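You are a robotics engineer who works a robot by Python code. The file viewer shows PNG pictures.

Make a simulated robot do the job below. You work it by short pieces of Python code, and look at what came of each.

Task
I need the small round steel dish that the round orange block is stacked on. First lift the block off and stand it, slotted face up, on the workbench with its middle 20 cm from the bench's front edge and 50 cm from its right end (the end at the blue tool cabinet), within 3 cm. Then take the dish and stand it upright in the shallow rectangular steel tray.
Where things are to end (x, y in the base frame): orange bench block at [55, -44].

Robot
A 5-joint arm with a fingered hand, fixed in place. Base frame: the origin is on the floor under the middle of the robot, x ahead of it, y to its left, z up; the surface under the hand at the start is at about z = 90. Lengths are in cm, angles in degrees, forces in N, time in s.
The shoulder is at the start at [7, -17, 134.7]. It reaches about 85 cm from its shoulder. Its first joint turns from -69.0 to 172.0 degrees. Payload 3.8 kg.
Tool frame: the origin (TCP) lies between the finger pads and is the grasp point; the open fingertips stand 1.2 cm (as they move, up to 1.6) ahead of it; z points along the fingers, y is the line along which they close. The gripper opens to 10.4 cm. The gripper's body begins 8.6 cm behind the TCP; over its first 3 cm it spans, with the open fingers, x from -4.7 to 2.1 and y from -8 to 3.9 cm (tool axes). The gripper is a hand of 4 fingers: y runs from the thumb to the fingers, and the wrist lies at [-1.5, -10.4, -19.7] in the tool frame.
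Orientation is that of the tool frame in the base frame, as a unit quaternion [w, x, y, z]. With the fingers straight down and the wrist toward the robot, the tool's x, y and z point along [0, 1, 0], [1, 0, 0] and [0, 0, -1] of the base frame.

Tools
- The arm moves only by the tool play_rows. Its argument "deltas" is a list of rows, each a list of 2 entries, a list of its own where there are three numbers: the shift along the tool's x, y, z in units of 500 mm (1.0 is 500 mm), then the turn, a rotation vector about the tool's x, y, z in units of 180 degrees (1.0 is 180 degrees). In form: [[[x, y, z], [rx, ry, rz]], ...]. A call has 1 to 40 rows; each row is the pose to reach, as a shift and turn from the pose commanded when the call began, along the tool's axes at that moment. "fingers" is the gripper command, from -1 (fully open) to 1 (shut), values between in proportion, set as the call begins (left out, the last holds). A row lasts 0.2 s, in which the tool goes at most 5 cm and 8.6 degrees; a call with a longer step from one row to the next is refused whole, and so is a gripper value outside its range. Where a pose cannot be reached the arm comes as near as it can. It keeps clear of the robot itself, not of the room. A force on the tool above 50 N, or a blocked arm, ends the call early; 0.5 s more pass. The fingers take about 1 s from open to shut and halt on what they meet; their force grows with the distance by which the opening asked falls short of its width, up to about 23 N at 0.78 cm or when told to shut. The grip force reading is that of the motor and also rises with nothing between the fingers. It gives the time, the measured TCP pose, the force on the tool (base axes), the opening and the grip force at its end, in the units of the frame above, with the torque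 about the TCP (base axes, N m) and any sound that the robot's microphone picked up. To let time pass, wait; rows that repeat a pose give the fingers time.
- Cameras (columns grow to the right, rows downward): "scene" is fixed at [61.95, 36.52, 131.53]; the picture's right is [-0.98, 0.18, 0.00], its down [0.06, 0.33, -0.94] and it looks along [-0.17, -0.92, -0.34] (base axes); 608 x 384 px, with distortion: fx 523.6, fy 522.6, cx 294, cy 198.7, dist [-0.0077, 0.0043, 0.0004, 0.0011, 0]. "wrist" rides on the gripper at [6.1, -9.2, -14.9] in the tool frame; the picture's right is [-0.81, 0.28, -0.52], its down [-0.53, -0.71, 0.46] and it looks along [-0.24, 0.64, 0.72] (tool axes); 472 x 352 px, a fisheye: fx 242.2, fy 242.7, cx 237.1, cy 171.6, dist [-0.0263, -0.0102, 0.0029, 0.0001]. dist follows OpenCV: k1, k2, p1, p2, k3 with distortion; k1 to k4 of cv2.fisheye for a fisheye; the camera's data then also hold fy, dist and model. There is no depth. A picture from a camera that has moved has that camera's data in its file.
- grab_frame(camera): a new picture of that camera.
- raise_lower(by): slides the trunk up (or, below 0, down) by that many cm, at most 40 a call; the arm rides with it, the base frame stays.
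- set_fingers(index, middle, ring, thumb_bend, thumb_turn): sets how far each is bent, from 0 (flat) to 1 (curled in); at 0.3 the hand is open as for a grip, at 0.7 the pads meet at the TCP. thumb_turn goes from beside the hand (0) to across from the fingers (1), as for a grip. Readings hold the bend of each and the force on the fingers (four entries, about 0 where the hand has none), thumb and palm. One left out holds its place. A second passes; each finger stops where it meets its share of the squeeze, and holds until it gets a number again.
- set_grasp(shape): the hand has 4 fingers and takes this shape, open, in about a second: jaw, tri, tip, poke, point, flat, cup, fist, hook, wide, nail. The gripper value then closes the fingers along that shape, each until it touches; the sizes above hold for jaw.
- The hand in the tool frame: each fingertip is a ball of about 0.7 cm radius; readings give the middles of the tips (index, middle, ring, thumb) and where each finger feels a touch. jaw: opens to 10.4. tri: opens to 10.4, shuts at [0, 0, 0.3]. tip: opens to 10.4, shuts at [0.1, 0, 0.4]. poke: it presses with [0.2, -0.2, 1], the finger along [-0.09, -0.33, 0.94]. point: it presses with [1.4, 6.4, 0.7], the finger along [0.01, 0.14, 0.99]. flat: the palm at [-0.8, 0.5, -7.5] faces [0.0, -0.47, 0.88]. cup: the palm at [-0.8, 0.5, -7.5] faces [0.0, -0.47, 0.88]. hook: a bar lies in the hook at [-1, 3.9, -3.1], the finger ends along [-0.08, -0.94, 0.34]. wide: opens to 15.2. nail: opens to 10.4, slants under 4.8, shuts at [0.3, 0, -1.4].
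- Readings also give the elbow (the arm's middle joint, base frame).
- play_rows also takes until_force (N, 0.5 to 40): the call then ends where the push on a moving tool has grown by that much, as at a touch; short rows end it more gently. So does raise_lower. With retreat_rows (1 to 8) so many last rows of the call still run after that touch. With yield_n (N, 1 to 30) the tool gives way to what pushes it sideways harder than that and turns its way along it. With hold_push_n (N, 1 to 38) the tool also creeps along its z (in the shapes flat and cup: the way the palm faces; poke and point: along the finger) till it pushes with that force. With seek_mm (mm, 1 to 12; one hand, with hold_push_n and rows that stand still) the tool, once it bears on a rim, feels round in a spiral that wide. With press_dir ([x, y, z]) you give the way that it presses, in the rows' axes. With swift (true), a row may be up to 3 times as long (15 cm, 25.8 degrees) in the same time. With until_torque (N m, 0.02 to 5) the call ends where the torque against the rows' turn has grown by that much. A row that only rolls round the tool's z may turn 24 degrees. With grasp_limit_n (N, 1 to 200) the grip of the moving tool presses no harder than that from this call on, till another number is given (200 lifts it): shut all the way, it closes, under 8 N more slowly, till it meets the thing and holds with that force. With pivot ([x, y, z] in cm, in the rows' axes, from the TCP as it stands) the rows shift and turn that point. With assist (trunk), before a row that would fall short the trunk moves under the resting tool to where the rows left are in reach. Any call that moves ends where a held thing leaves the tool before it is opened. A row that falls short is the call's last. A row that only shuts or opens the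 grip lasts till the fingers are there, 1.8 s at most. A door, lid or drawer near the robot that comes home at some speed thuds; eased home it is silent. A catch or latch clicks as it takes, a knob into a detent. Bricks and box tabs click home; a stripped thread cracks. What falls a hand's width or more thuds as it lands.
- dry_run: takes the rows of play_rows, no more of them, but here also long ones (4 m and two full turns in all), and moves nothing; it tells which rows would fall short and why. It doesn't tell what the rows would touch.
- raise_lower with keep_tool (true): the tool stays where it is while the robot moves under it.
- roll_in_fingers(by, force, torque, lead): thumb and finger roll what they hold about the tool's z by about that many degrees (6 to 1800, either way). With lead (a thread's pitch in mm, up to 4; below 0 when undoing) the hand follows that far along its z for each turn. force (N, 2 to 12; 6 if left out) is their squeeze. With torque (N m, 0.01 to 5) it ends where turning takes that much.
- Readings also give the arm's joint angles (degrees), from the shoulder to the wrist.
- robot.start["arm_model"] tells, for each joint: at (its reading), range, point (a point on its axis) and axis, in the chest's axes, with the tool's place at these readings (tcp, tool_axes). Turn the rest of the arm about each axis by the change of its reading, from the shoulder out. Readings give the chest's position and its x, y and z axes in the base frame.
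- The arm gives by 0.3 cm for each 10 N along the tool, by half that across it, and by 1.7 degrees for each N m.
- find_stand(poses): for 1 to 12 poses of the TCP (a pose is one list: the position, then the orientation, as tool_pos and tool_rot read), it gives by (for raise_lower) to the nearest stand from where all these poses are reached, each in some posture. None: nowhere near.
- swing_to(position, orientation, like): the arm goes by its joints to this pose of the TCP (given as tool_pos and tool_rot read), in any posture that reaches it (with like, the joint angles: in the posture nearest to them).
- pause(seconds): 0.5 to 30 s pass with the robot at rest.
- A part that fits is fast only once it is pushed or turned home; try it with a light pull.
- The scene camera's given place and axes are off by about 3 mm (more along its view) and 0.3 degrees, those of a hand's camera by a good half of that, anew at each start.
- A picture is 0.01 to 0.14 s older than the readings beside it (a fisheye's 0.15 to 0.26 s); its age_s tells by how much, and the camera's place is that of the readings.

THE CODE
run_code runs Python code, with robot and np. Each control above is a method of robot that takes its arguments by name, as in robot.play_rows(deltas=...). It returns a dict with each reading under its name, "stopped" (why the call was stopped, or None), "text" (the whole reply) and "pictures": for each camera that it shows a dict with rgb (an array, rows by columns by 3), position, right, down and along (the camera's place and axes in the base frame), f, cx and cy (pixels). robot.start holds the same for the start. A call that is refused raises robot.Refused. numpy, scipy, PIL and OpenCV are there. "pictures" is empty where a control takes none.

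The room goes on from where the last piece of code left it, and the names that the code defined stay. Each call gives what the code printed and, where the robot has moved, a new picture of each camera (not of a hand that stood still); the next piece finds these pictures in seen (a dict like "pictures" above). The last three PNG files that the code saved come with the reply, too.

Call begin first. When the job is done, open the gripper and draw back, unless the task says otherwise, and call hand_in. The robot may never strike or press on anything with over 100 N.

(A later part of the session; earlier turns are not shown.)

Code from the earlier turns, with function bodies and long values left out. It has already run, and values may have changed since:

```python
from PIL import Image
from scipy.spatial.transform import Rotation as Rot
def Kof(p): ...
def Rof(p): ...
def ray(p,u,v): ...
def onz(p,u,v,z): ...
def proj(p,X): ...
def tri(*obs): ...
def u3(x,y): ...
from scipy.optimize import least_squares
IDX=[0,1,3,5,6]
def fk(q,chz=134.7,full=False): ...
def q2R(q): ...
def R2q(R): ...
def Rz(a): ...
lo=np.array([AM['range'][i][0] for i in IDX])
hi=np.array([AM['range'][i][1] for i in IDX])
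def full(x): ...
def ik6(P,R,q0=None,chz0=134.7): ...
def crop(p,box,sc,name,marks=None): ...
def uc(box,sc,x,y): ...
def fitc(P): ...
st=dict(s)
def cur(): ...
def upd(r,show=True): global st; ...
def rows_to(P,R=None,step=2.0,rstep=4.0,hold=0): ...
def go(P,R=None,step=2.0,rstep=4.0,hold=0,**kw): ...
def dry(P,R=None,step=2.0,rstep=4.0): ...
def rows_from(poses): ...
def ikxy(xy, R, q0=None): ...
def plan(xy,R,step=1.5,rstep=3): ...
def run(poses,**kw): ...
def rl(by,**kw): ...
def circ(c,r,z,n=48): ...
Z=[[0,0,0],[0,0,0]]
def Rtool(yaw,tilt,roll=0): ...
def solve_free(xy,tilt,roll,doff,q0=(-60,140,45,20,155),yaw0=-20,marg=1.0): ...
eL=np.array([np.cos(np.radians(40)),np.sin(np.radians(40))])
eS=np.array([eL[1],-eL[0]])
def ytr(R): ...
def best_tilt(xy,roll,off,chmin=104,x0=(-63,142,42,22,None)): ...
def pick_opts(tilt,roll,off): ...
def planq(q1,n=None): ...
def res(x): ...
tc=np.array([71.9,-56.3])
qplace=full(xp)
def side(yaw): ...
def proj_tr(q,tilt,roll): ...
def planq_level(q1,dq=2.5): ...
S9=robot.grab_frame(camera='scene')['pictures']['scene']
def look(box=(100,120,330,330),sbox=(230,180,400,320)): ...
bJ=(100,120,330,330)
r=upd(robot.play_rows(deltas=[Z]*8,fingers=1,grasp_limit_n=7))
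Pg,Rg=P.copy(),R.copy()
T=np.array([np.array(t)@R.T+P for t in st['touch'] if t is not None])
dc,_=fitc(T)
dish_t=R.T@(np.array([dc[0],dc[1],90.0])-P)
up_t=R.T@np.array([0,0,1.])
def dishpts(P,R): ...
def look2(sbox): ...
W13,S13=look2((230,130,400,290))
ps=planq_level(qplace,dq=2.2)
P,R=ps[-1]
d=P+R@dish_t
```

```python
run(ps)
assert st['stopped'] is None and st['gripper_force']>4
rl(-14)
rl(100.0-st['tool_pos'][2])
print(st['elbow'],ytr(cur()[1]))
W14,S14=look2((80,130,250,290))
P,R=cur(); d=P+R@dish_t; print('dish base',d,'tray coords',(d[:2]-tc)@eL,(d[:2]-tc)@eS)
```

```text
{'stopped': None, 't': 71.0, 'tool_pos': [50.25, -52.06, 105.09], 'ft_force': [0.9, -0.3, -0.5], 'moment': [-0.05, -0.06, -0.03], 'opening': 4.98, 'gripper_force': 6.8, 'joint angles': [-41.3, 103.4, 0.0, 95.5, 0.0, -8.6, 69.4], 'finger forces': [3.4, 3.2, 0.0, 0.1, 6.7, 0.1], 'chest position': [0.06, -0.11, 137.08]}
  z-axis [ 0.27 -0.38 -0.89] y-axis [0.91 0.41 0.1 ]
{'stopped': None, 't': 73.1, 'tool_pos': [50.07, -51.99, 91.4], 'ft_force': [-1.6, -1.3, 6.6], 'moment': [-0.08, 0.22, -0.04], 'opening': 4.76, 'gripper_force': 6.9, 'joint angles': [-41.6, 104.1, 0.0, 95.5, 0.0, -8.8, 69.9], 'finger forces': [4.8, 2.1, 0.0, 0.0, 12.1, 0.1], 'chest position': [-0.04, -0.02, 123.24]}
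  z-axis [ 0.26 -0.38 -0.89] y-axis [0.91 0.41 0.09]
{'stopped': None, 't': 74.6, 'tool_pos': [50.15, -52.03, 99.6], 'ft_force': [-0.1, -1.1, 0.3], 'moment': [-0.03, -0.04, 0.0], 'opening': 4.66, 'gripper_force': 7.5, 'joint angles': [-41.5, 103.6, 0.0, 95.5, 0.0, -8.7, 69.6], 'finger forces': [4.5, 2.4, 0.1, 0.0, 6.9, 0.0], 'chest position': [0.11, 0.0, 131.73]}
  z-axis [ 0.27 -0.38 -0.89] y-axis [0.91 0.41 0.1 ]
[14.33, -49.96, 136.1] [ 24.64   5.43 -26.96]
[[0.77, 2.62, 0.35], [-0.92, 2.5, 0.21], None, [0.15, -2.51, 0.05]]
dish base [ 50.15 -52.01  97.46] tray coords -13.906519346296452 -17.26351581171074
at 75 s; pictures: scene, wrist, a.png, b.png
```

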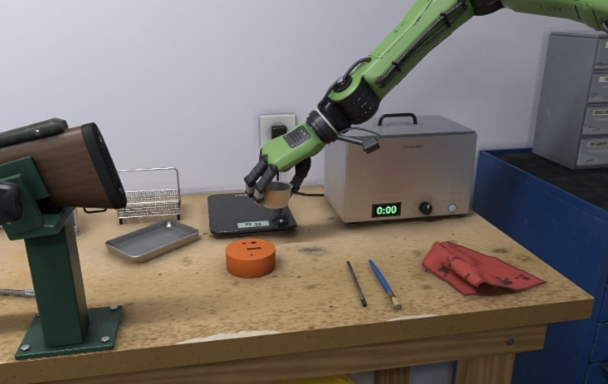

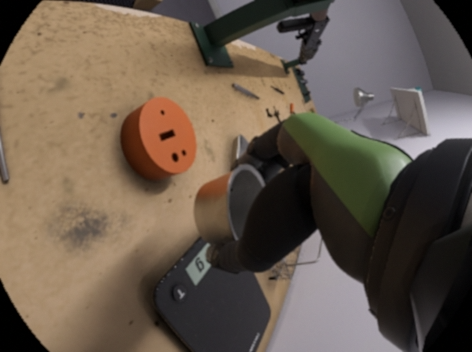

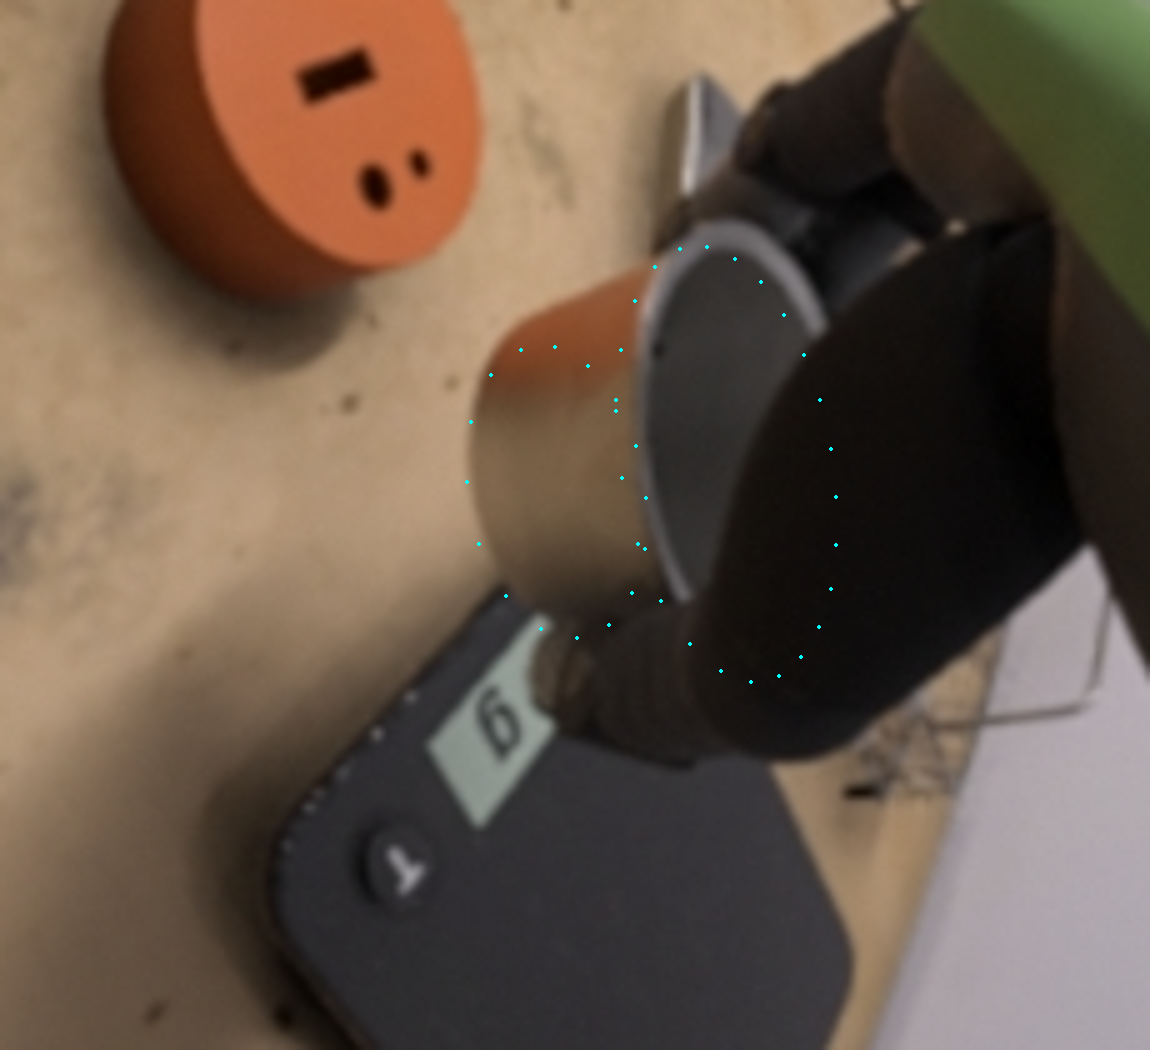

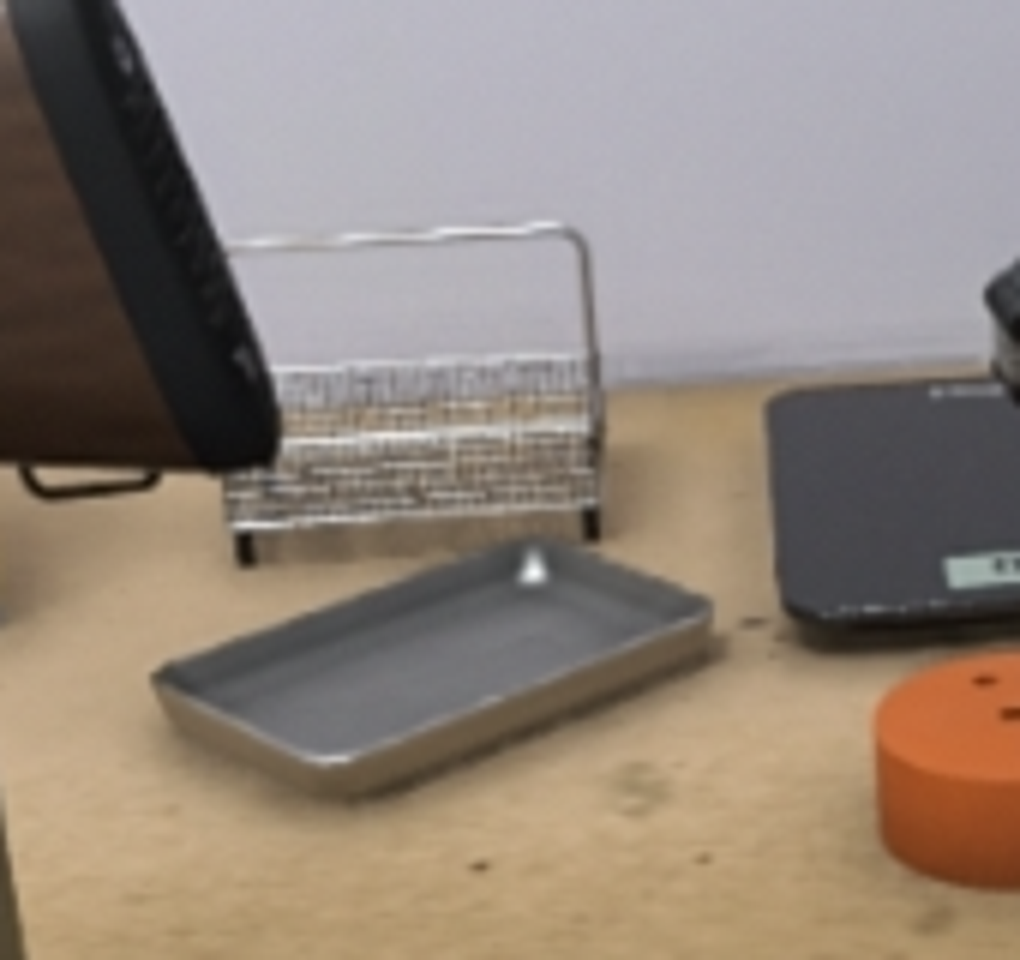

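```python
print(st['text'])
Pn,Rn=cur()
def edge_fit(W,P,R,rim,base,box=bJ,sc=5):
    rim=np.array([uc(box,sc,*p) for p in rim]);base=np.array([uc(box,sc,*p) for p in base])
    def f(x):
        Rd=Rot.from_rotvec([x[3],x[4],0]).as_matrix();out=[]
        for pts,r,z in [(rim,3.27,3.35),(base,2.45,0.1)]:
            C=proj(W,circ((0,0),r,z,720)@Rd.T+x[:3]); out+=[np.min(np.linalg.norm(C-p,axis=1)) for p in pts]
        tips=np.array([t for t in TT])@R.T+P; l=(tips-x[:3])@Rd
        out+=list((np.hypot(l[:,0],l[:,1])-(2.45+0.13*l[:,2]))*5)
        return out
    r=least_squares(f,np.r_[P[:2],P[2]-1.8,0,0],diff_step=None,x_scale=[1,1,1,.3,.3]); return r.x[:3]-P,np.degrees(r.x[3:]),np.abs(r.fun).max()
TT=[[0.7,2.74,.32],[-.76,2.66,.25],[0.01,-2.77,.22]]
print('before',edge_fit(W13,np.array([44.65,-41.1,101.08]),Rg,[(685,235),(740,258),(785,315),(630,275),(600,360),(598,450),(615,540),(645,605)],[(490,358),(455,405),(445,470),(460,550),(500,615)]))
TT=[[0.77,2.62,.35],[-.92,2.5,.21],[0.15,-2.51,.05]]
print('after',edge_fit(W14,Pn,Rn,[(725,218),(780,245),(825,315),(665,255),(638,330),(633,430),(645,520),(680,598)],[(510,330),(478,385),(468,450),(480,530),(515,590)]))
a=S9['rgb'].astype(float);b=S14['rgb'].astype(float)
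Image.fromarray(np.vstack([S9['rgb'][180:320,90:420],S14['rgb'][180:320,90:420]])).resize((1320,1120),Image.BICUBIC).save('a.png')
crop(S14,(230,150,330,225),10,'b.png')
```

```text
t: 74.6
tool_pos: [50.15, -52.03, 99.6]
tool_rot: [0.221, 0.534, 0.812, -0.087]
ft_force: [-0.1, -1.1, 0.3]
moment: [-0.03, -0.04, 0.0]
opening: 4.66
gripper_force: 7.5
shape: tri
bend: [0.52, 0.53, 1.0, 0.51, 1.0]
finger forces: [4.5, 2.4, 0.1, 0.0, 6.9, 0.0]
fingertips: [[0.93, 3.1, 0.39], [-0.91, 2.96, 0.42], [-2.43, -0.42, -6.56], [0.12, -3.05, 0.21]]
touch: [[0.77, 2.62, 0.35], [-0.92, 2.5, 0.21], -, [0.15, -2.51, 0.05]]
joint angles: [-41.5, 103.6, 0.0, 95.5, 0.0, -8.7, 69.6]
elbow: [14.33, -49.96, 136.1]
trunk travel left (down, up): [-77.0, 17.0]
chest position: [0.11, 0.0, 131.73]
chest axes: [[1.0, 0.0, -0.0003], [0.0, 1.0, 0.0007], [0.0003, -0.0007, 1.0]]
before (array([-0.28,  0.32, -2.12]), array([ 0.65, -1.13]), np.float64(1.1899050906982604))
after (array([-0.22,  0.61, -1.58]), array([ 3.24, -1.79]), np.float64(1.1624347699308715))
at 75 s; pictures: a.png, b.png
```

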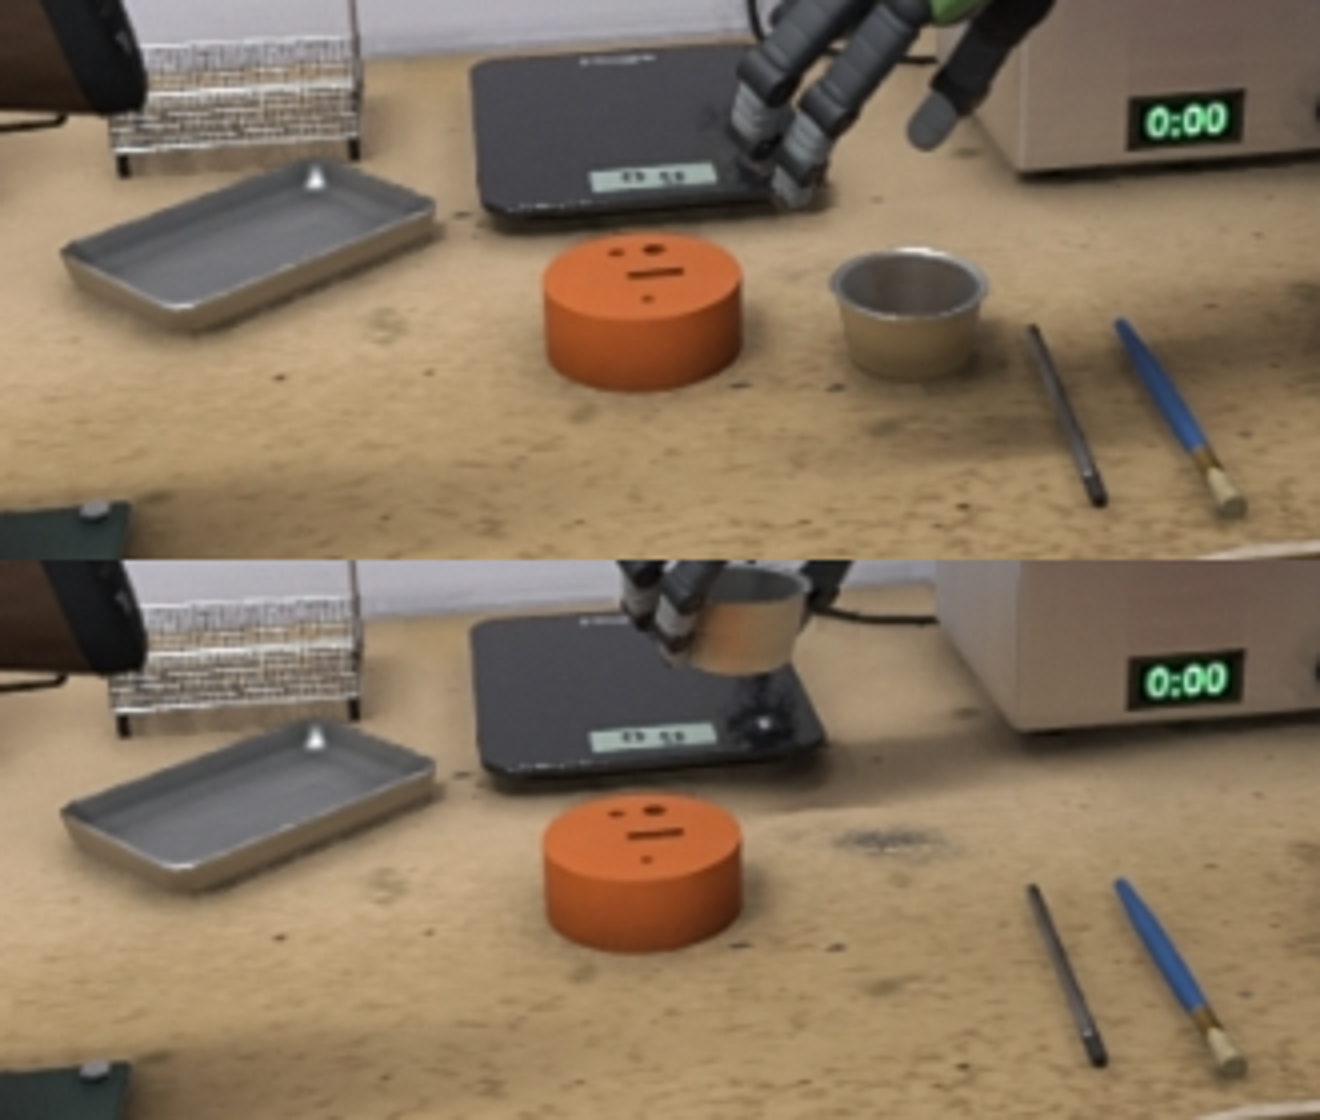

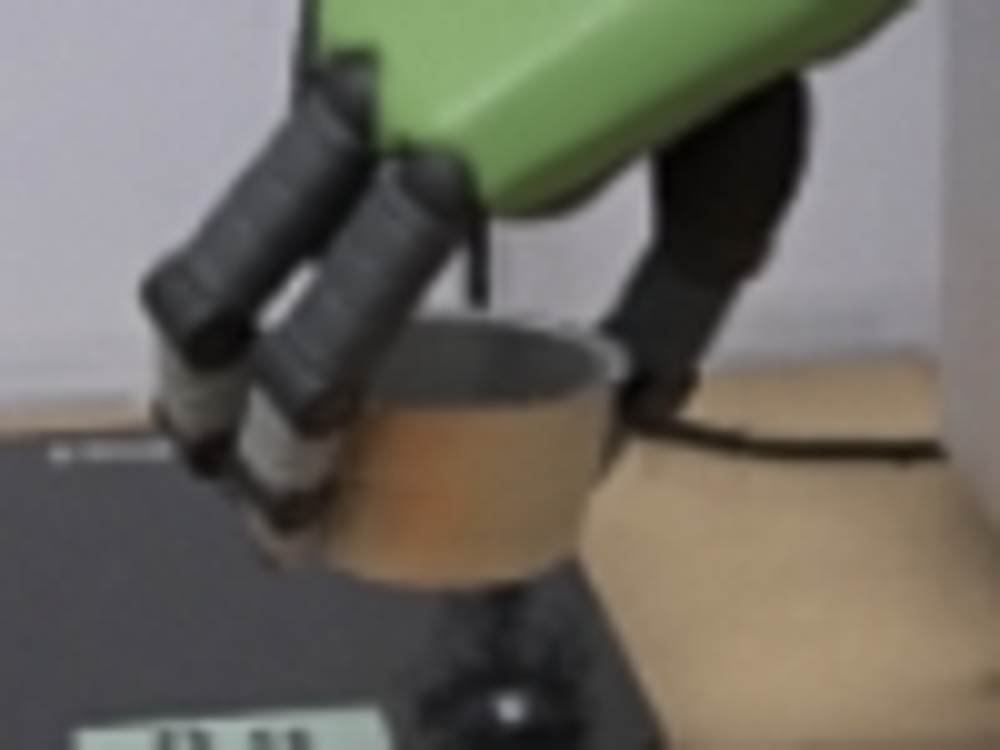

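```python
dish_t=Rn.T@np.array([-0.2,0.5,-1.58])
rl(3)
for it in range(6):
    ps=planq_level(qplace,dq=2.2)
    if np.linalg.norm(ps[-1][0]-cur()[0])<0.4: break
    ps=ps[:10]
    assert min(p[0][2] for p in ps)>101
    r=run(ps)
    miss=np.linalg.norm(ps[-1][0]-cur()[0]); print('miss',round(miss,2))
    if miss>0.7 or r['stopped'] or r['gripper_force']<4:
        print(r['text']); break
P,R=cur(); d=P+R@dish_t; print('dish base',d,'tray coords',(d[:2]-tc)@eL,(d[:2]-tc)@eS,ytr(R))
```

```text
{'stopped': None, 't': 75.5, 'tool_pos': [50.03, -52.14, 102.73], 'ft_force': [-0.7, -0.4, 0.2], 'moment': [-0.02, 0.02, 0.0], 'opening': 4.68, 'gripper_force': 6.9, 'joint angles': [-41.5, 103.5, 0.0, 95.5, 0.0, -8.7, 69.5], 'finger forces': [4.2, 2.3, 0.0, 0.0, 6.6, 0.0], 'chest position': [-0.1, 0.06, 134.84]}
  z-axis [ 0.27 -0.38 -0.89] y-axis [0.91 0.41 0.09]
{'stopped': None, 't': 77.8, 'tool_pos': [56.22, -61.09, 110.21], 'ft_force': [0.1, -0.2, 0.0], 'moment': [0.0, 0.0, 0.05], 'opening': 4.64, 'gripper_force': 6.9, 'joint angles': [-48.1, 118.8, 0.0, 72.8, 0.0, 4.9, 92.3], 'finger forces': [4.2, 2.1, 0.1, 0.0, 6.4, 0.0], 'chest position': [0.13, 0.0, 134.8]}
  z-axis [ 0.18 -0.42 -0.89] y-axis [0.97 0.24 0.09]
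miss 0.27
{'stopped': None, 't': 80.4, 'tool_pos': [64.27, -61.28, 118.03], 'ft_force': [0.1, -0.4, -1.1], 'moment': [0.03, -0.02, 0.01], 'opening': 4.66, 'gripper_force': 6.5, 'joint angles': [-57.3, 134.1, 0.0, 52.0, 0.0, 17.3, 112.4], 'finger forces': [4.8, 2.1, 0.0, 0.0, 6.6, 0.0], 'chest position': [0.1, -0.02, 134.81]}
  z-axis [ 0.15 -0.43 -0.89] y-axis [0.98 0.16 0.09]
miss 0.06
{'stopped': None, 't': 82.1, 'tool_pos': [70.3, -56.69, 121.72], 'ft_force': [-0.1, 0.2, -0.4], 'moment': [0.03, 0.0, 0.01], 'opening': 4.62, 'gripper_force': 7.2, 'joint angles': [-63.4, 144.0, 0.0, 39.7, 0.0, 24.6, 123.2], 'finger forces': [4.2, 2.4, 0.0, 0.0, 6.4, 0.0], 'chest position': [0.11, -0.04, 134.81]}
  z-axis [ 0.16 -0.44 -0.89] y-axis [0.98 0.16 0.1 ]
miss 0.15
dish base [ 70.25 -56.16 120.14] tray coords -1.174708593284599 -1.167808388912205 [  9.06   5.67 -27.22]
at 82 s; pictures: scene, wrist
```

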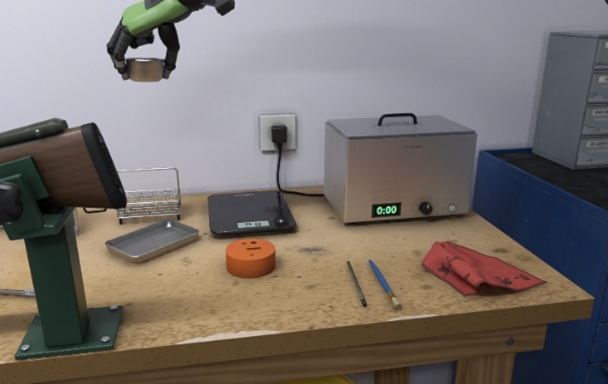

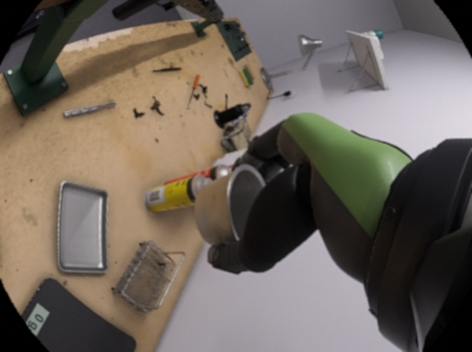

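```python
P,R=cur(); assert np.linalg.norm(P[:2]-[70.3,-56.6])<0.6 and P[2]>120
rl(-13); rl(-8)
def traypts(z=91.66,L=15.05,Wd=10.05):
    pts=[]
    for a in np.linspace(-1,1,11):
        for sg in (-1,1):
            pts.append(np.r_[tc+a*L/2*eL+sg*Wd/2*eS,z]);pts.append(np.r_[tc+sg*L/2*eL+a*Wd/2*eS,z])
    return np.array(pts)
def look3():
    P,R=cur(); d=P+R@dish_t; print('dish base',d,'tray coords',(d[:2]-tc)@eL,(d[:2]-tc)@eS,ytr(R),'elbow',st['elbow'])
    w=robot.grab_frame(camera='wrist')['pictures']['wrist']; sc=robot.grab_frame(camera='scene')['pictures']['scene']
    M=np.vstack([traypts(),circ(d,2.45,90.1,16)])
    crop(w,(60,90,330,330),4,'a.png',proj(w,M)); crop(sc,(80,150,230,280),7,'b.png',proj(sc,M-[.55,.1,0])); return w,sc
W15,S15=look3()
```

```text
{'stopped': None, 't': 84.2, 'tool_pos': [70.22, -56.47, 108.74], 'ft_force': [0.1, -0.9, -1.4], 'moment': [0.01, -0.02, 0.01], 'opening': 4.62, 'gripper_force': 6.9, 'joint angles': [-63.3, 144.0, 0.0, 39.6, 0.0, 24.7, 123.2], 'finger forces': [4.2, 2.4, 0.0, 0.0, 6.3, 0.1], 'chest position': [0.02, 0.03, 121.78]}
  z-axis [ 0.16 -0.43 -0.89] y-axis [0.98 0.16 0.1 ]
{'stopped': None, 't': 85.6, 'tool_pos': [70.29, -56.45, 100.85], 'ft_force': [-0.2, -0.2, -1.0], 'moment': [-0.02, 0.01, -0.03], 'opening': 4.62, 'gripper_force': 7.2, 'joint angles': [-63.2, 143.9, 0.0, 39.8, 0.0, 24.7, 123.1], 'finger forces': [4.1, 2.3, 0.1, 0.0, 6.3, 0.0], 'chest position': [-0.16, 0.04, 113.7]}
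  z-axis [ 0.16 -0.43 -0.89] y-axis [0.98 0.16 0.1 ]
dish base [ 70.24 -55.92  99.27] tray coords -1.0278083439709809 -1.3629122571563022 [  9.21   5.64 -27.07] elbow [32.78, -36.87, 123.74]
at 86 s; pictures: scene, wrist, a.png, b.png
```

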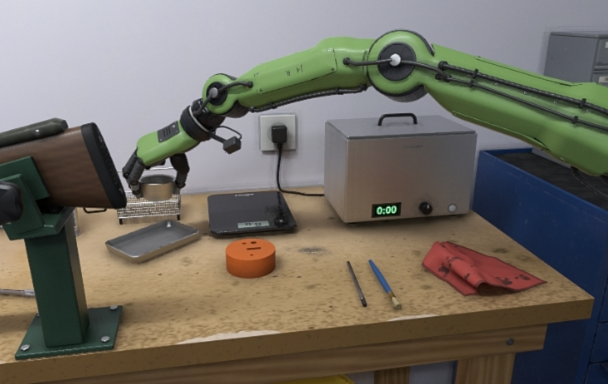

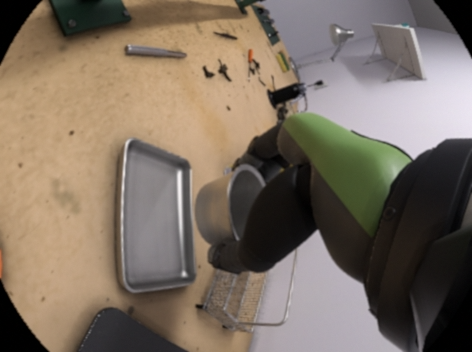

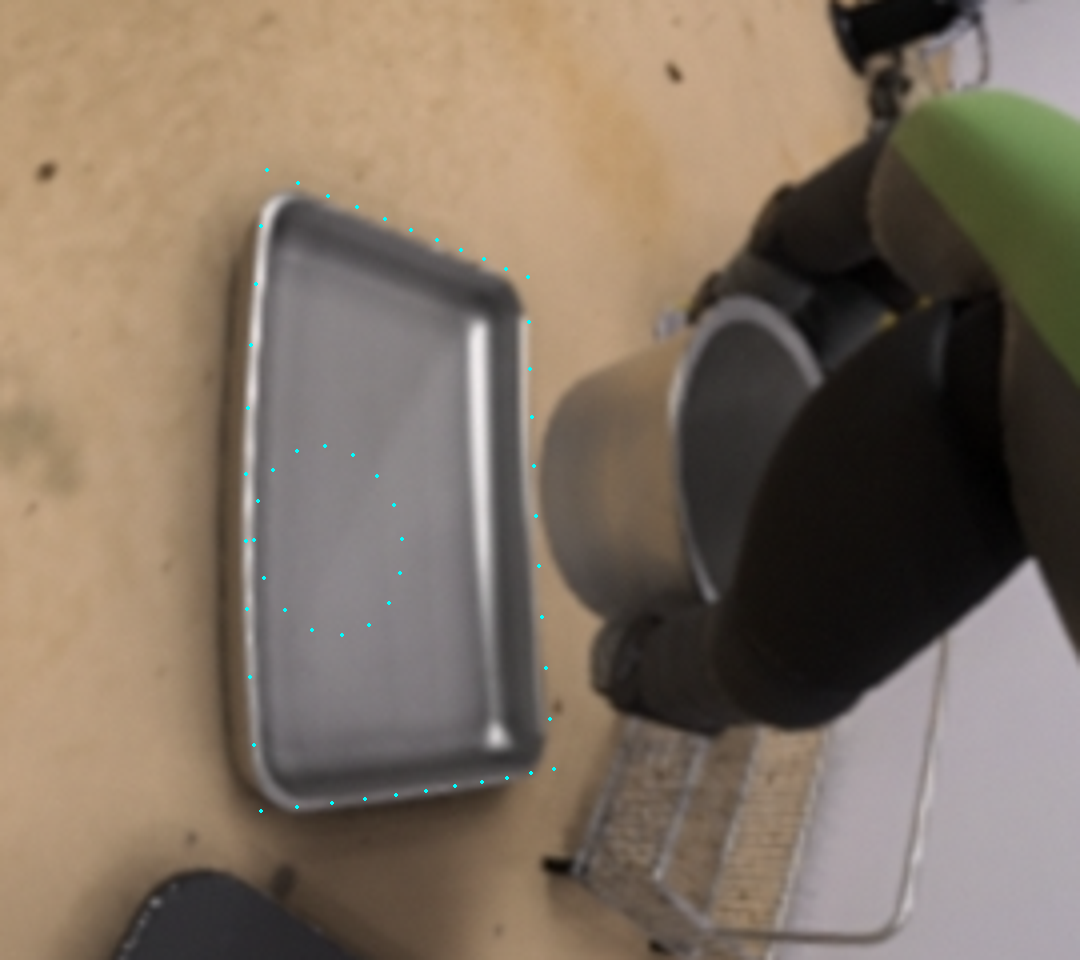

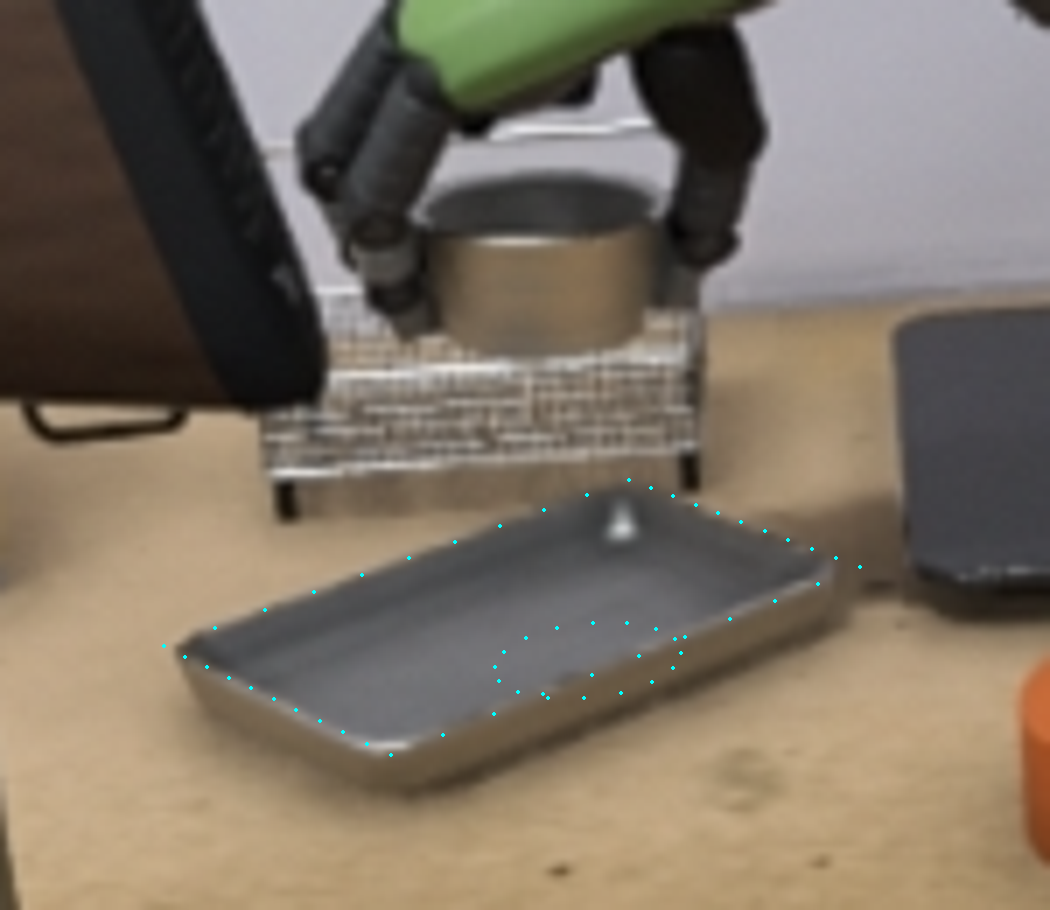

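```python
target=np.array([70.3,-57.1])
def f(x):
    p,r=fk(full(x),0); a=ytr(r)
    return np.r_[(p[:2]-target)*5,(a[1]-5.6)*.5,(a[2]+27)*.5,max(0,104.3-(91.7-p[2]))*2]
r=least_squares(f,np.array(st['joint angles'])[IDX],bounds=(lo+1.5,hi-1.5)); q=full(r.x); p,R=fk(q,0); print(r.x,p,ytr(R),91.7-p[2])
ps=planq(q,n=2); print([p[0] for p in ps])
assert min(p[0][2] for p in ps)>98
run(ps+[ps[-1]])
P,R=cur(); assert np.linalg.norm(P[:2]-target)<0.6
rl(94.6-P[2],until_force=3)
W16,S16=look3()
```

```text
[-64.49 143.93  37.51  25.76 124.09] [ 70.3  -57.1  -12.98] [  8.09   5.6  -27.  ] 104.6832595022956
[array([ 70.3 , -56.78, 100.78]), array([ 70.3 , -57.1 , 100.72])]
{'stopped': None, 't': 86.5, 'tool_pos': [70.33, -57.03, 100.5], 'ft_force': [0.2, -0.5, 0.3], 'moment': [0.02, -0.03, -0.01], 'opening': 4.62, 'gripper_force': 6.9, 'joint angles': [-64.5, 143.9, 0.0, 37.9, 0.0, 25.3, 123.9], 'finger forces': [4.2, 2.5, 0.0, 0.0, 6.3, 0.1], 'chest position': [-0.13, 0.02, 113.7]}
  z-axis [ 0.15 -0.44 -0.89] y-axis [0.98 0.14 0.1 ]
{'stopped': None, 't': 90.8, 'tool_pos': [70.28, -57.16, 94.78], 'ft_force': [-0.1, 0.5, -1.9], 'moment': [-0.02, -0.02, -0.02], 'opening': 4.62, 'gripper_force': 6.4, 'joint angles': [-64.5, 143.9, 0.0, 37.6, 0.0, 25.7, 123.9], 'finger forces': [4.1, 2.4, 0.1, 0.0, 6.3, 0.0], 'chest position': [-0.01, 0.1, 107.81]}
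  z-axis [ 0.15 -0.44 -0.89] y-axis [0.98 0.14 0.1 ]
dish base [ 70.23 -56.63  93.2 ] tray coords -1.4876853281791802 -0.8190139745306172 [  8.19   5.55 -27.17] elbow [33.01, -36.65, 116.54]
at 91 s; pictures: scene, wrist, a.png, b.png
```

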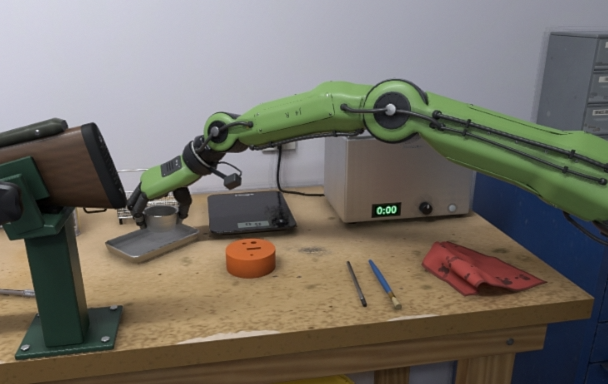

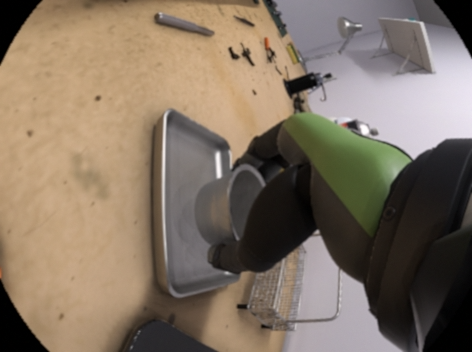

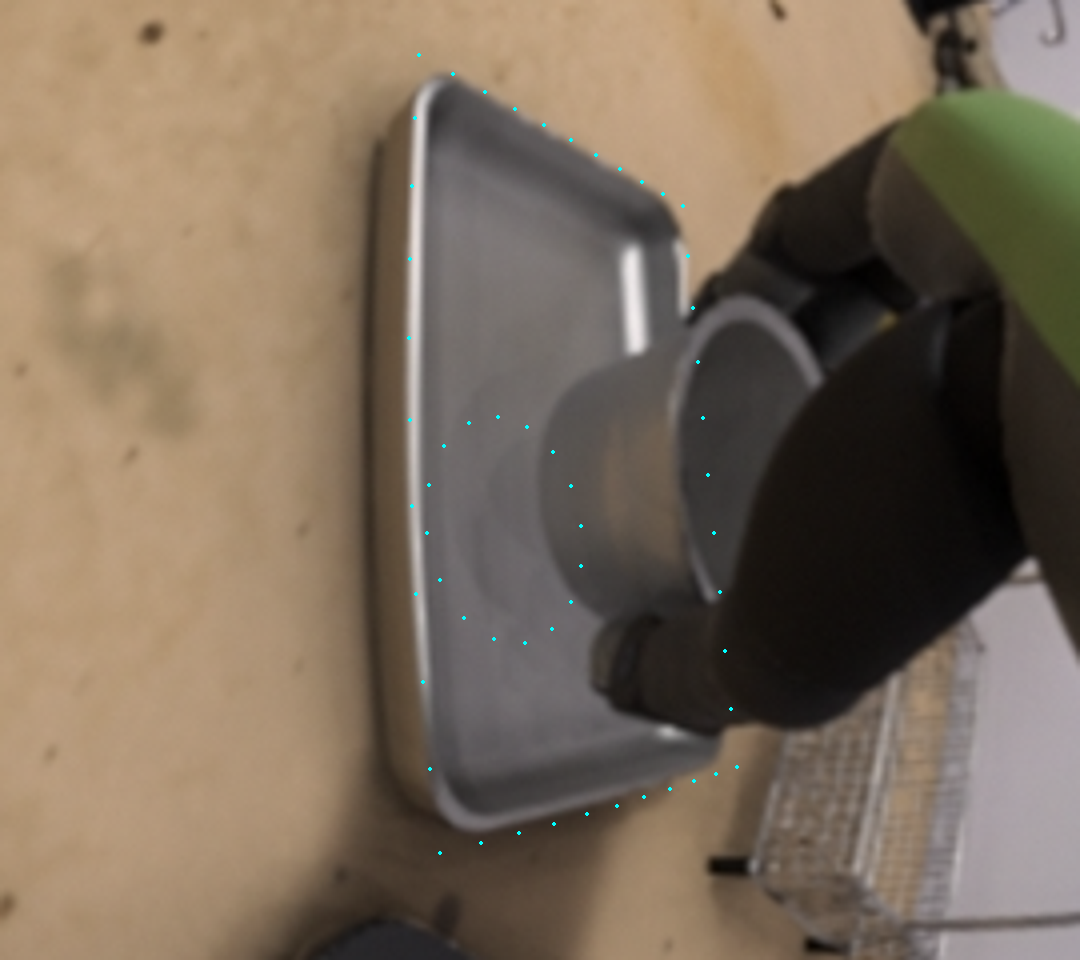

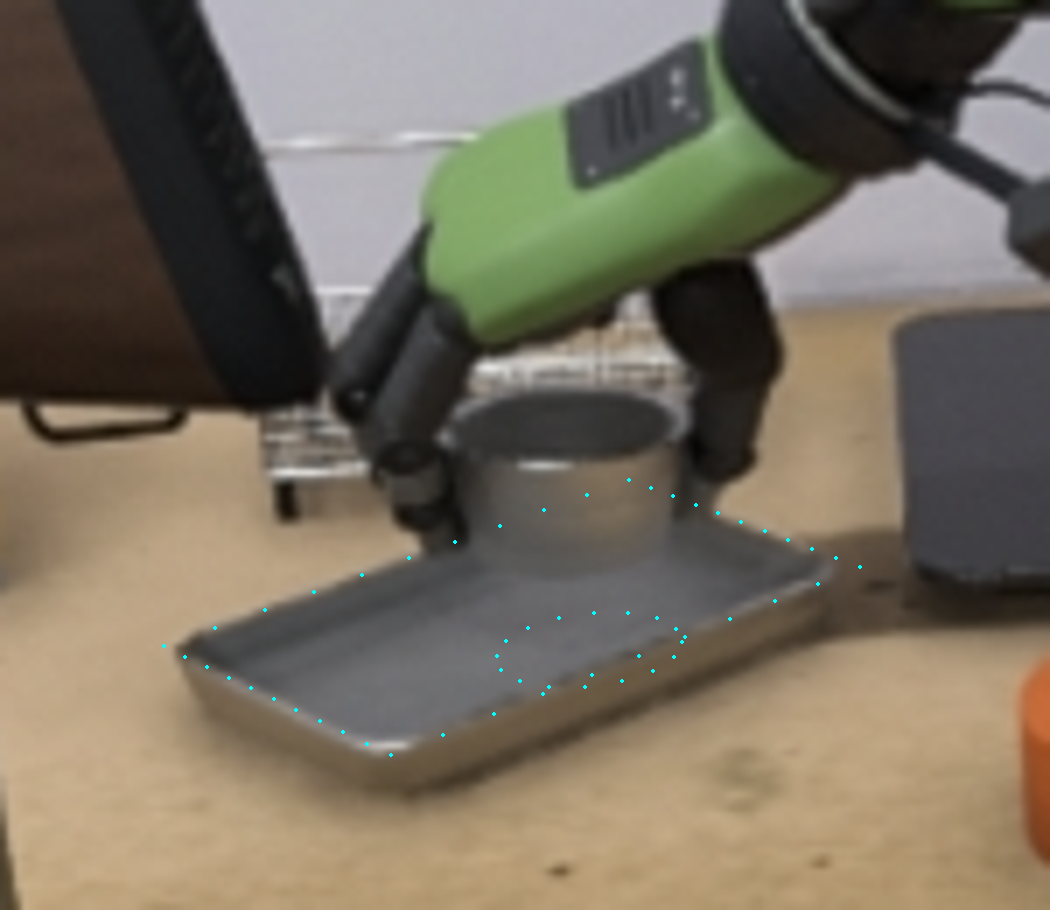

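```python
rl(92.4-st['tool_pos'][2],until_force=3)
if st['stopped'] is None: rl(91.45-st['tool_pos'][2],until_force=3)
r=robot.pause(seconds=0.8);upd(r);print(r['mean force'],r.get('touch'))
W17,S17=look3()
```

```text
{'stopped': None, 't': 92.9, 'tool_pos': [70.33, -57.06, 92.35], 'ft_force': [-0.1, -0.2, -0.2], 'moment': [-0.01, -0.02, 0.01], 'opening': 4.62, 'gripper_force': 6.8, 'joint angles': [-64.5, 143.9, 0.0, 38.0, 0.0, 25.3, 123.9], 'finger forces': [4.3, 2.4, 0.0, 0.1, 6.4, 0.0], 'chest position': [-0.09, -0.0, 105.5]}
  z-axis [ 0.15 -0.44 -0.89] y-axis [0.98 0.14 0.1 ]
{'stopped': 'the force on the tool changed by as much as was asked; the commanded pose is now the measured one', 't': 94.0, 'tool_pos': [70.23, -57.04, 91.84], 'ft_force': [0.7, 0.3, 0.4], 'moment': [-0.02, 0.0, -0.01], 'opening': 4.63, 'gripper_force': 7.0, 'joint angles': [-64.6, 143.9, 0.0, 37.8, 0.0, 25.4, 123.9], 'finger forces': [4.2, 2.5, 0.1, 0.1, 7.3, 0.1], 'chest position': [0.02, -0.06, 105.26]}
  z-axis [ 0.15 -0.44 -0.89] y-axis [0.98 0.14 0.1 ]
{'stopped': None, 't': 94.8, 'tool_pos': [70.23, -57.06, 91.85], 'ft_force': [0.6, -0.4, 0.0], 'moment': [-0.05, 0.07, 0.02], 'opening': 4.63, 'gripper_force': 6.7, 'joint angles': [-64.5, 143.9, 0.0, 37.8, 0.0, 25.4, 123.9], 'finger forces': [4.3, 2.7, 0.1, 0.0, 7.7, 0.0], 'chest position': [0.03, -0.06, 105.26]}
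  z-axis [ 0.15 -0.44 -0.89] y-axis [0.98 0.14 0.1 ]
[0.14, 0.13, 0.63] [[0.76, 2.58, 0.31], [-0.77, 2.57, 0.2], None, [-0.08, -2.75, 0.4]]
dish base [ 70.18 -56.53  90.27] tray coords -1.4617087893664769 -0.9277577993268358 [  8.19   5.55 -27.17] elbow [33.17, -37.3, 114.32]
at 95 s; pictures: scene, wrist, a.png, b.png
```

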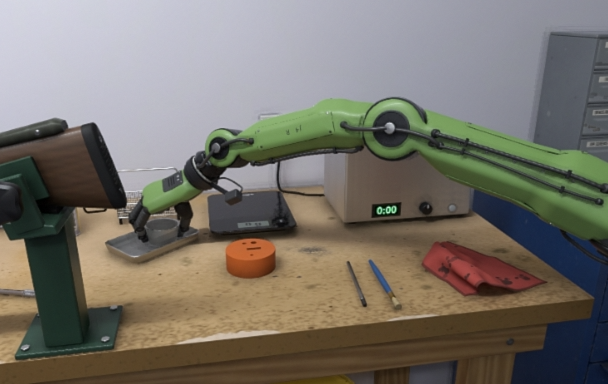

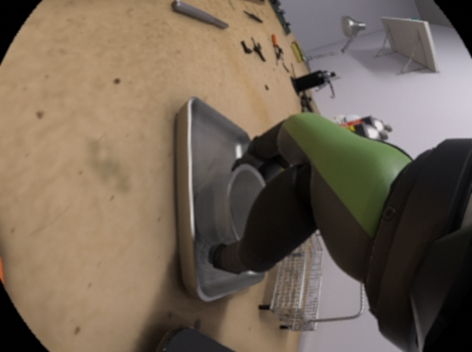

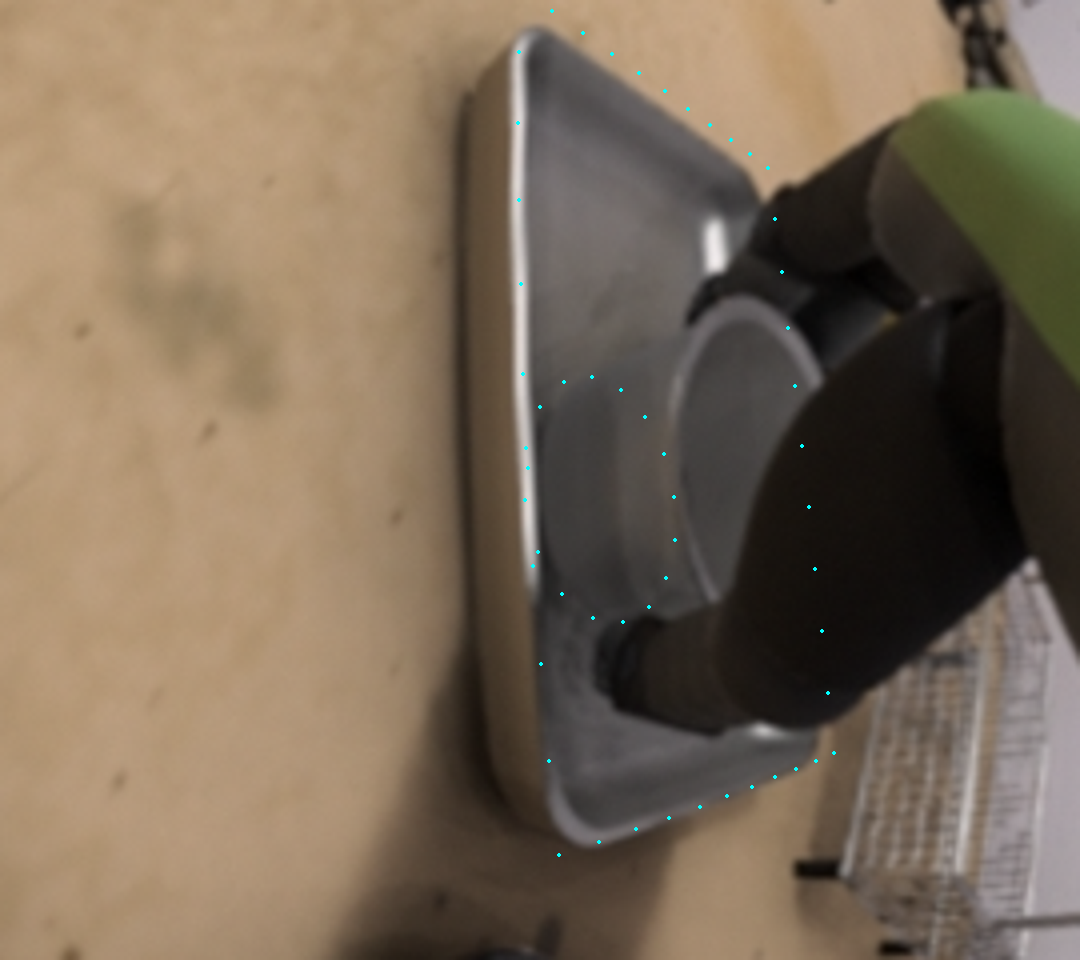

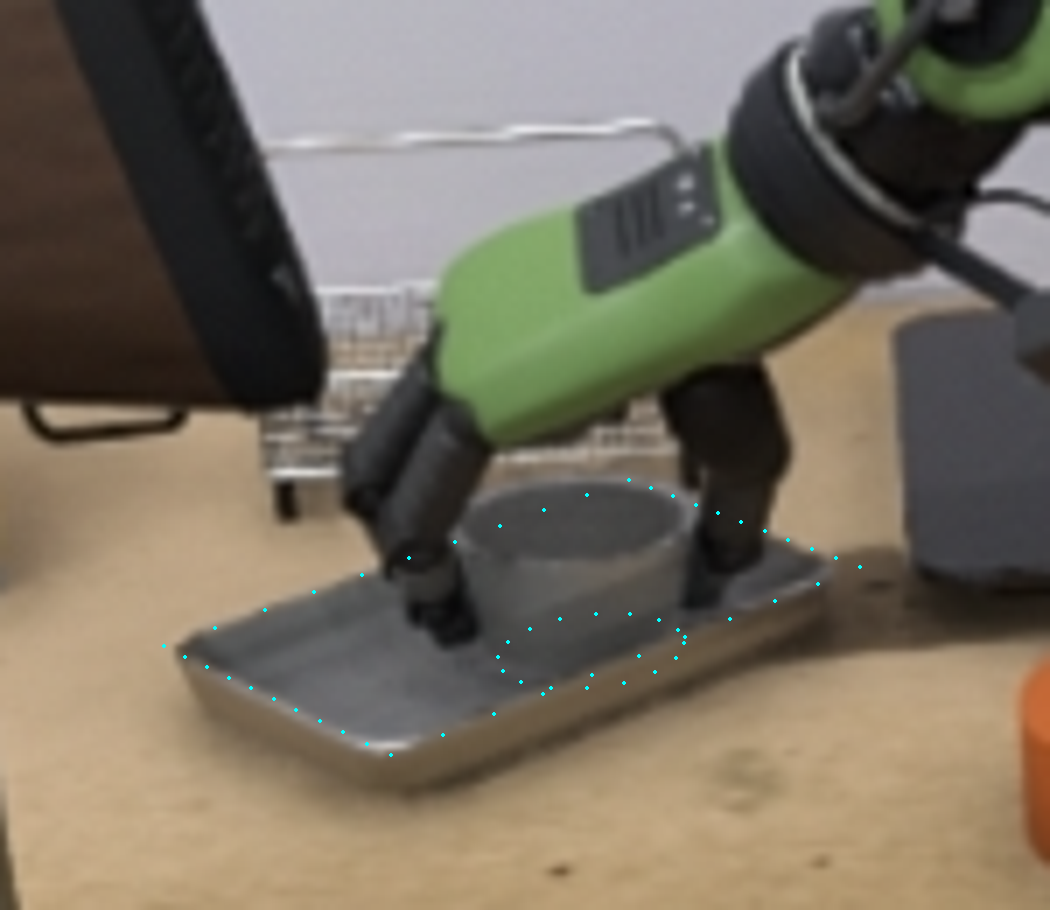

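```python
upd(robot.play_rows(deltas=[Z]*4,fingers=-0.1))
rl(0.5)
upd(robot.play_rows(deltas=[Z]*4,fingers=-0.42))
rl(0.9)
upd(robot.play_rows(deltas=[Z]*4,fingers=-0.75))
P,R=cur();print(np.array(st['fingertips'])@R.T+P)
w=robot.grab_frame(camera='wrist')['pictures']['wrist']; sc=robot.grab_frame(camera='scene')['pictures']['scene']
crop(w,(60,90,330,330),4,'a.png'); crop(sc,(80,150,230,280),7,'b.png')
```

```text
{'stopped': None, 't': 96.3, 'tool_pos': [70.23, -57.05, 91.86], 'ft_force': [0.8, 0.1, 0.5], 'moment': [-0.04, 0.01, 0.03], 'opening': 5.63, 'gripper_force': 0.1, 'joint angles': [-64.5, 143.9, 0.0, 37.8, 0.0, 25.4, 123.9], 'finger forces': [0.1, 0.1, 0.0, 0.0, 0.9, 0.0], 'chest position': [0.03, -0.06, 105.26]}
  z-axis [ 0.15 -0.44 -0.89] y-axis [0.98 0.14 0.1 ]
{'stopped': None, 't': 97.2, 'tool_pos': [70.21, -57.09, 92.38], 'ft_force': [0.0, 0.9, 0.3], 'moment': [-0.01, 0.01, 0.01], 'opening': 5.64, 'gripper_force': 0.1, 'joint angles': [-64.5, 143.9, 0.0, 38.1, 0.0, 25.2, 123.8], 'finger forces': [0.0, 0.0, 0.1, 0.0, 0.0, 0.0], 'chest position': [0.07, -0.13, 105.6]}
  z-axis [ 0.15 -0.44 -0.89] y-axis [0.98 0.14 0.1 ]
{'stopped': None, 't': 98.5, 'tool_pos': [70.22, -57.09, 92.41], 'ft_force': [-0.4, -0.9, -0.6], 'moment': [0.02, -0.02, 0.0], 'opening': 7.12, 'gripper_force': 0.1, 'joint angles': [-64.5, 143.9, 0.0, 38.0, 0.0, 25.2, 123.9], 'finger forces': [0.1, 0.0, 0.1, 0.0, 0.0, 0.0], 'chest position': [0.07, -0.13, 105.6]}
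  z-axis [ 0.15 -0.44 -0.89] y-axis [0.98 0.14 0.1 ]
{'stopped': None, 't': 99.4, 'tool_pos': [70.29, -57.1, 93.43], 'ft_force': [-0.2, -0.2, 0.6], 'moment': [-0.02, 0.01, -0.04], 'opening': 7.12, 'gripper_force': 0.0, 'joint angles': [-64.3, 143.9, 0.0, 37.9, 0.0, 25.4, 123.9], 'finger forces': [0.0, 0.0, 0.1, 0.0, 0.0, 0.0], 'chest position': [0.12, 0.0, 106.39]}
  z-axis [ 0.15 -0.44 -0.89] y-axis [0.98 0.14 0.1 ]
{'stopped': None, 't': 100.7, 'tool_pos': [70.28, -57.11, 93.43], 'ft_force': [-1.1, 0.4, 0.2], 'moment': [-0.01, -0.04, -0.01], 'opening': 9.04, 'gripper_force': 0.0, 'joint angles': [-64.4, 143.9, 0.0, 37.9, 0.0, 25.4, 123.9], 'finger forces': [0.1, 0.0, 0.0, 0.0, 0.0, 0.1], 'chest position': [0.1, 0.01, 106.39]}
  z-axis [ 0.15 -0.44 -0.89] y-axis [0.98 0.14 0.1 ]
[[ 75.52 -55.7   93.22]
 [ 75.69 -57.44  94.01]
 [ 68.96 -57.    99.39]
 [ 64.99 -58.02  92.63]]
at 101 s; pictures: scene, wrist, a.png, b.png
```

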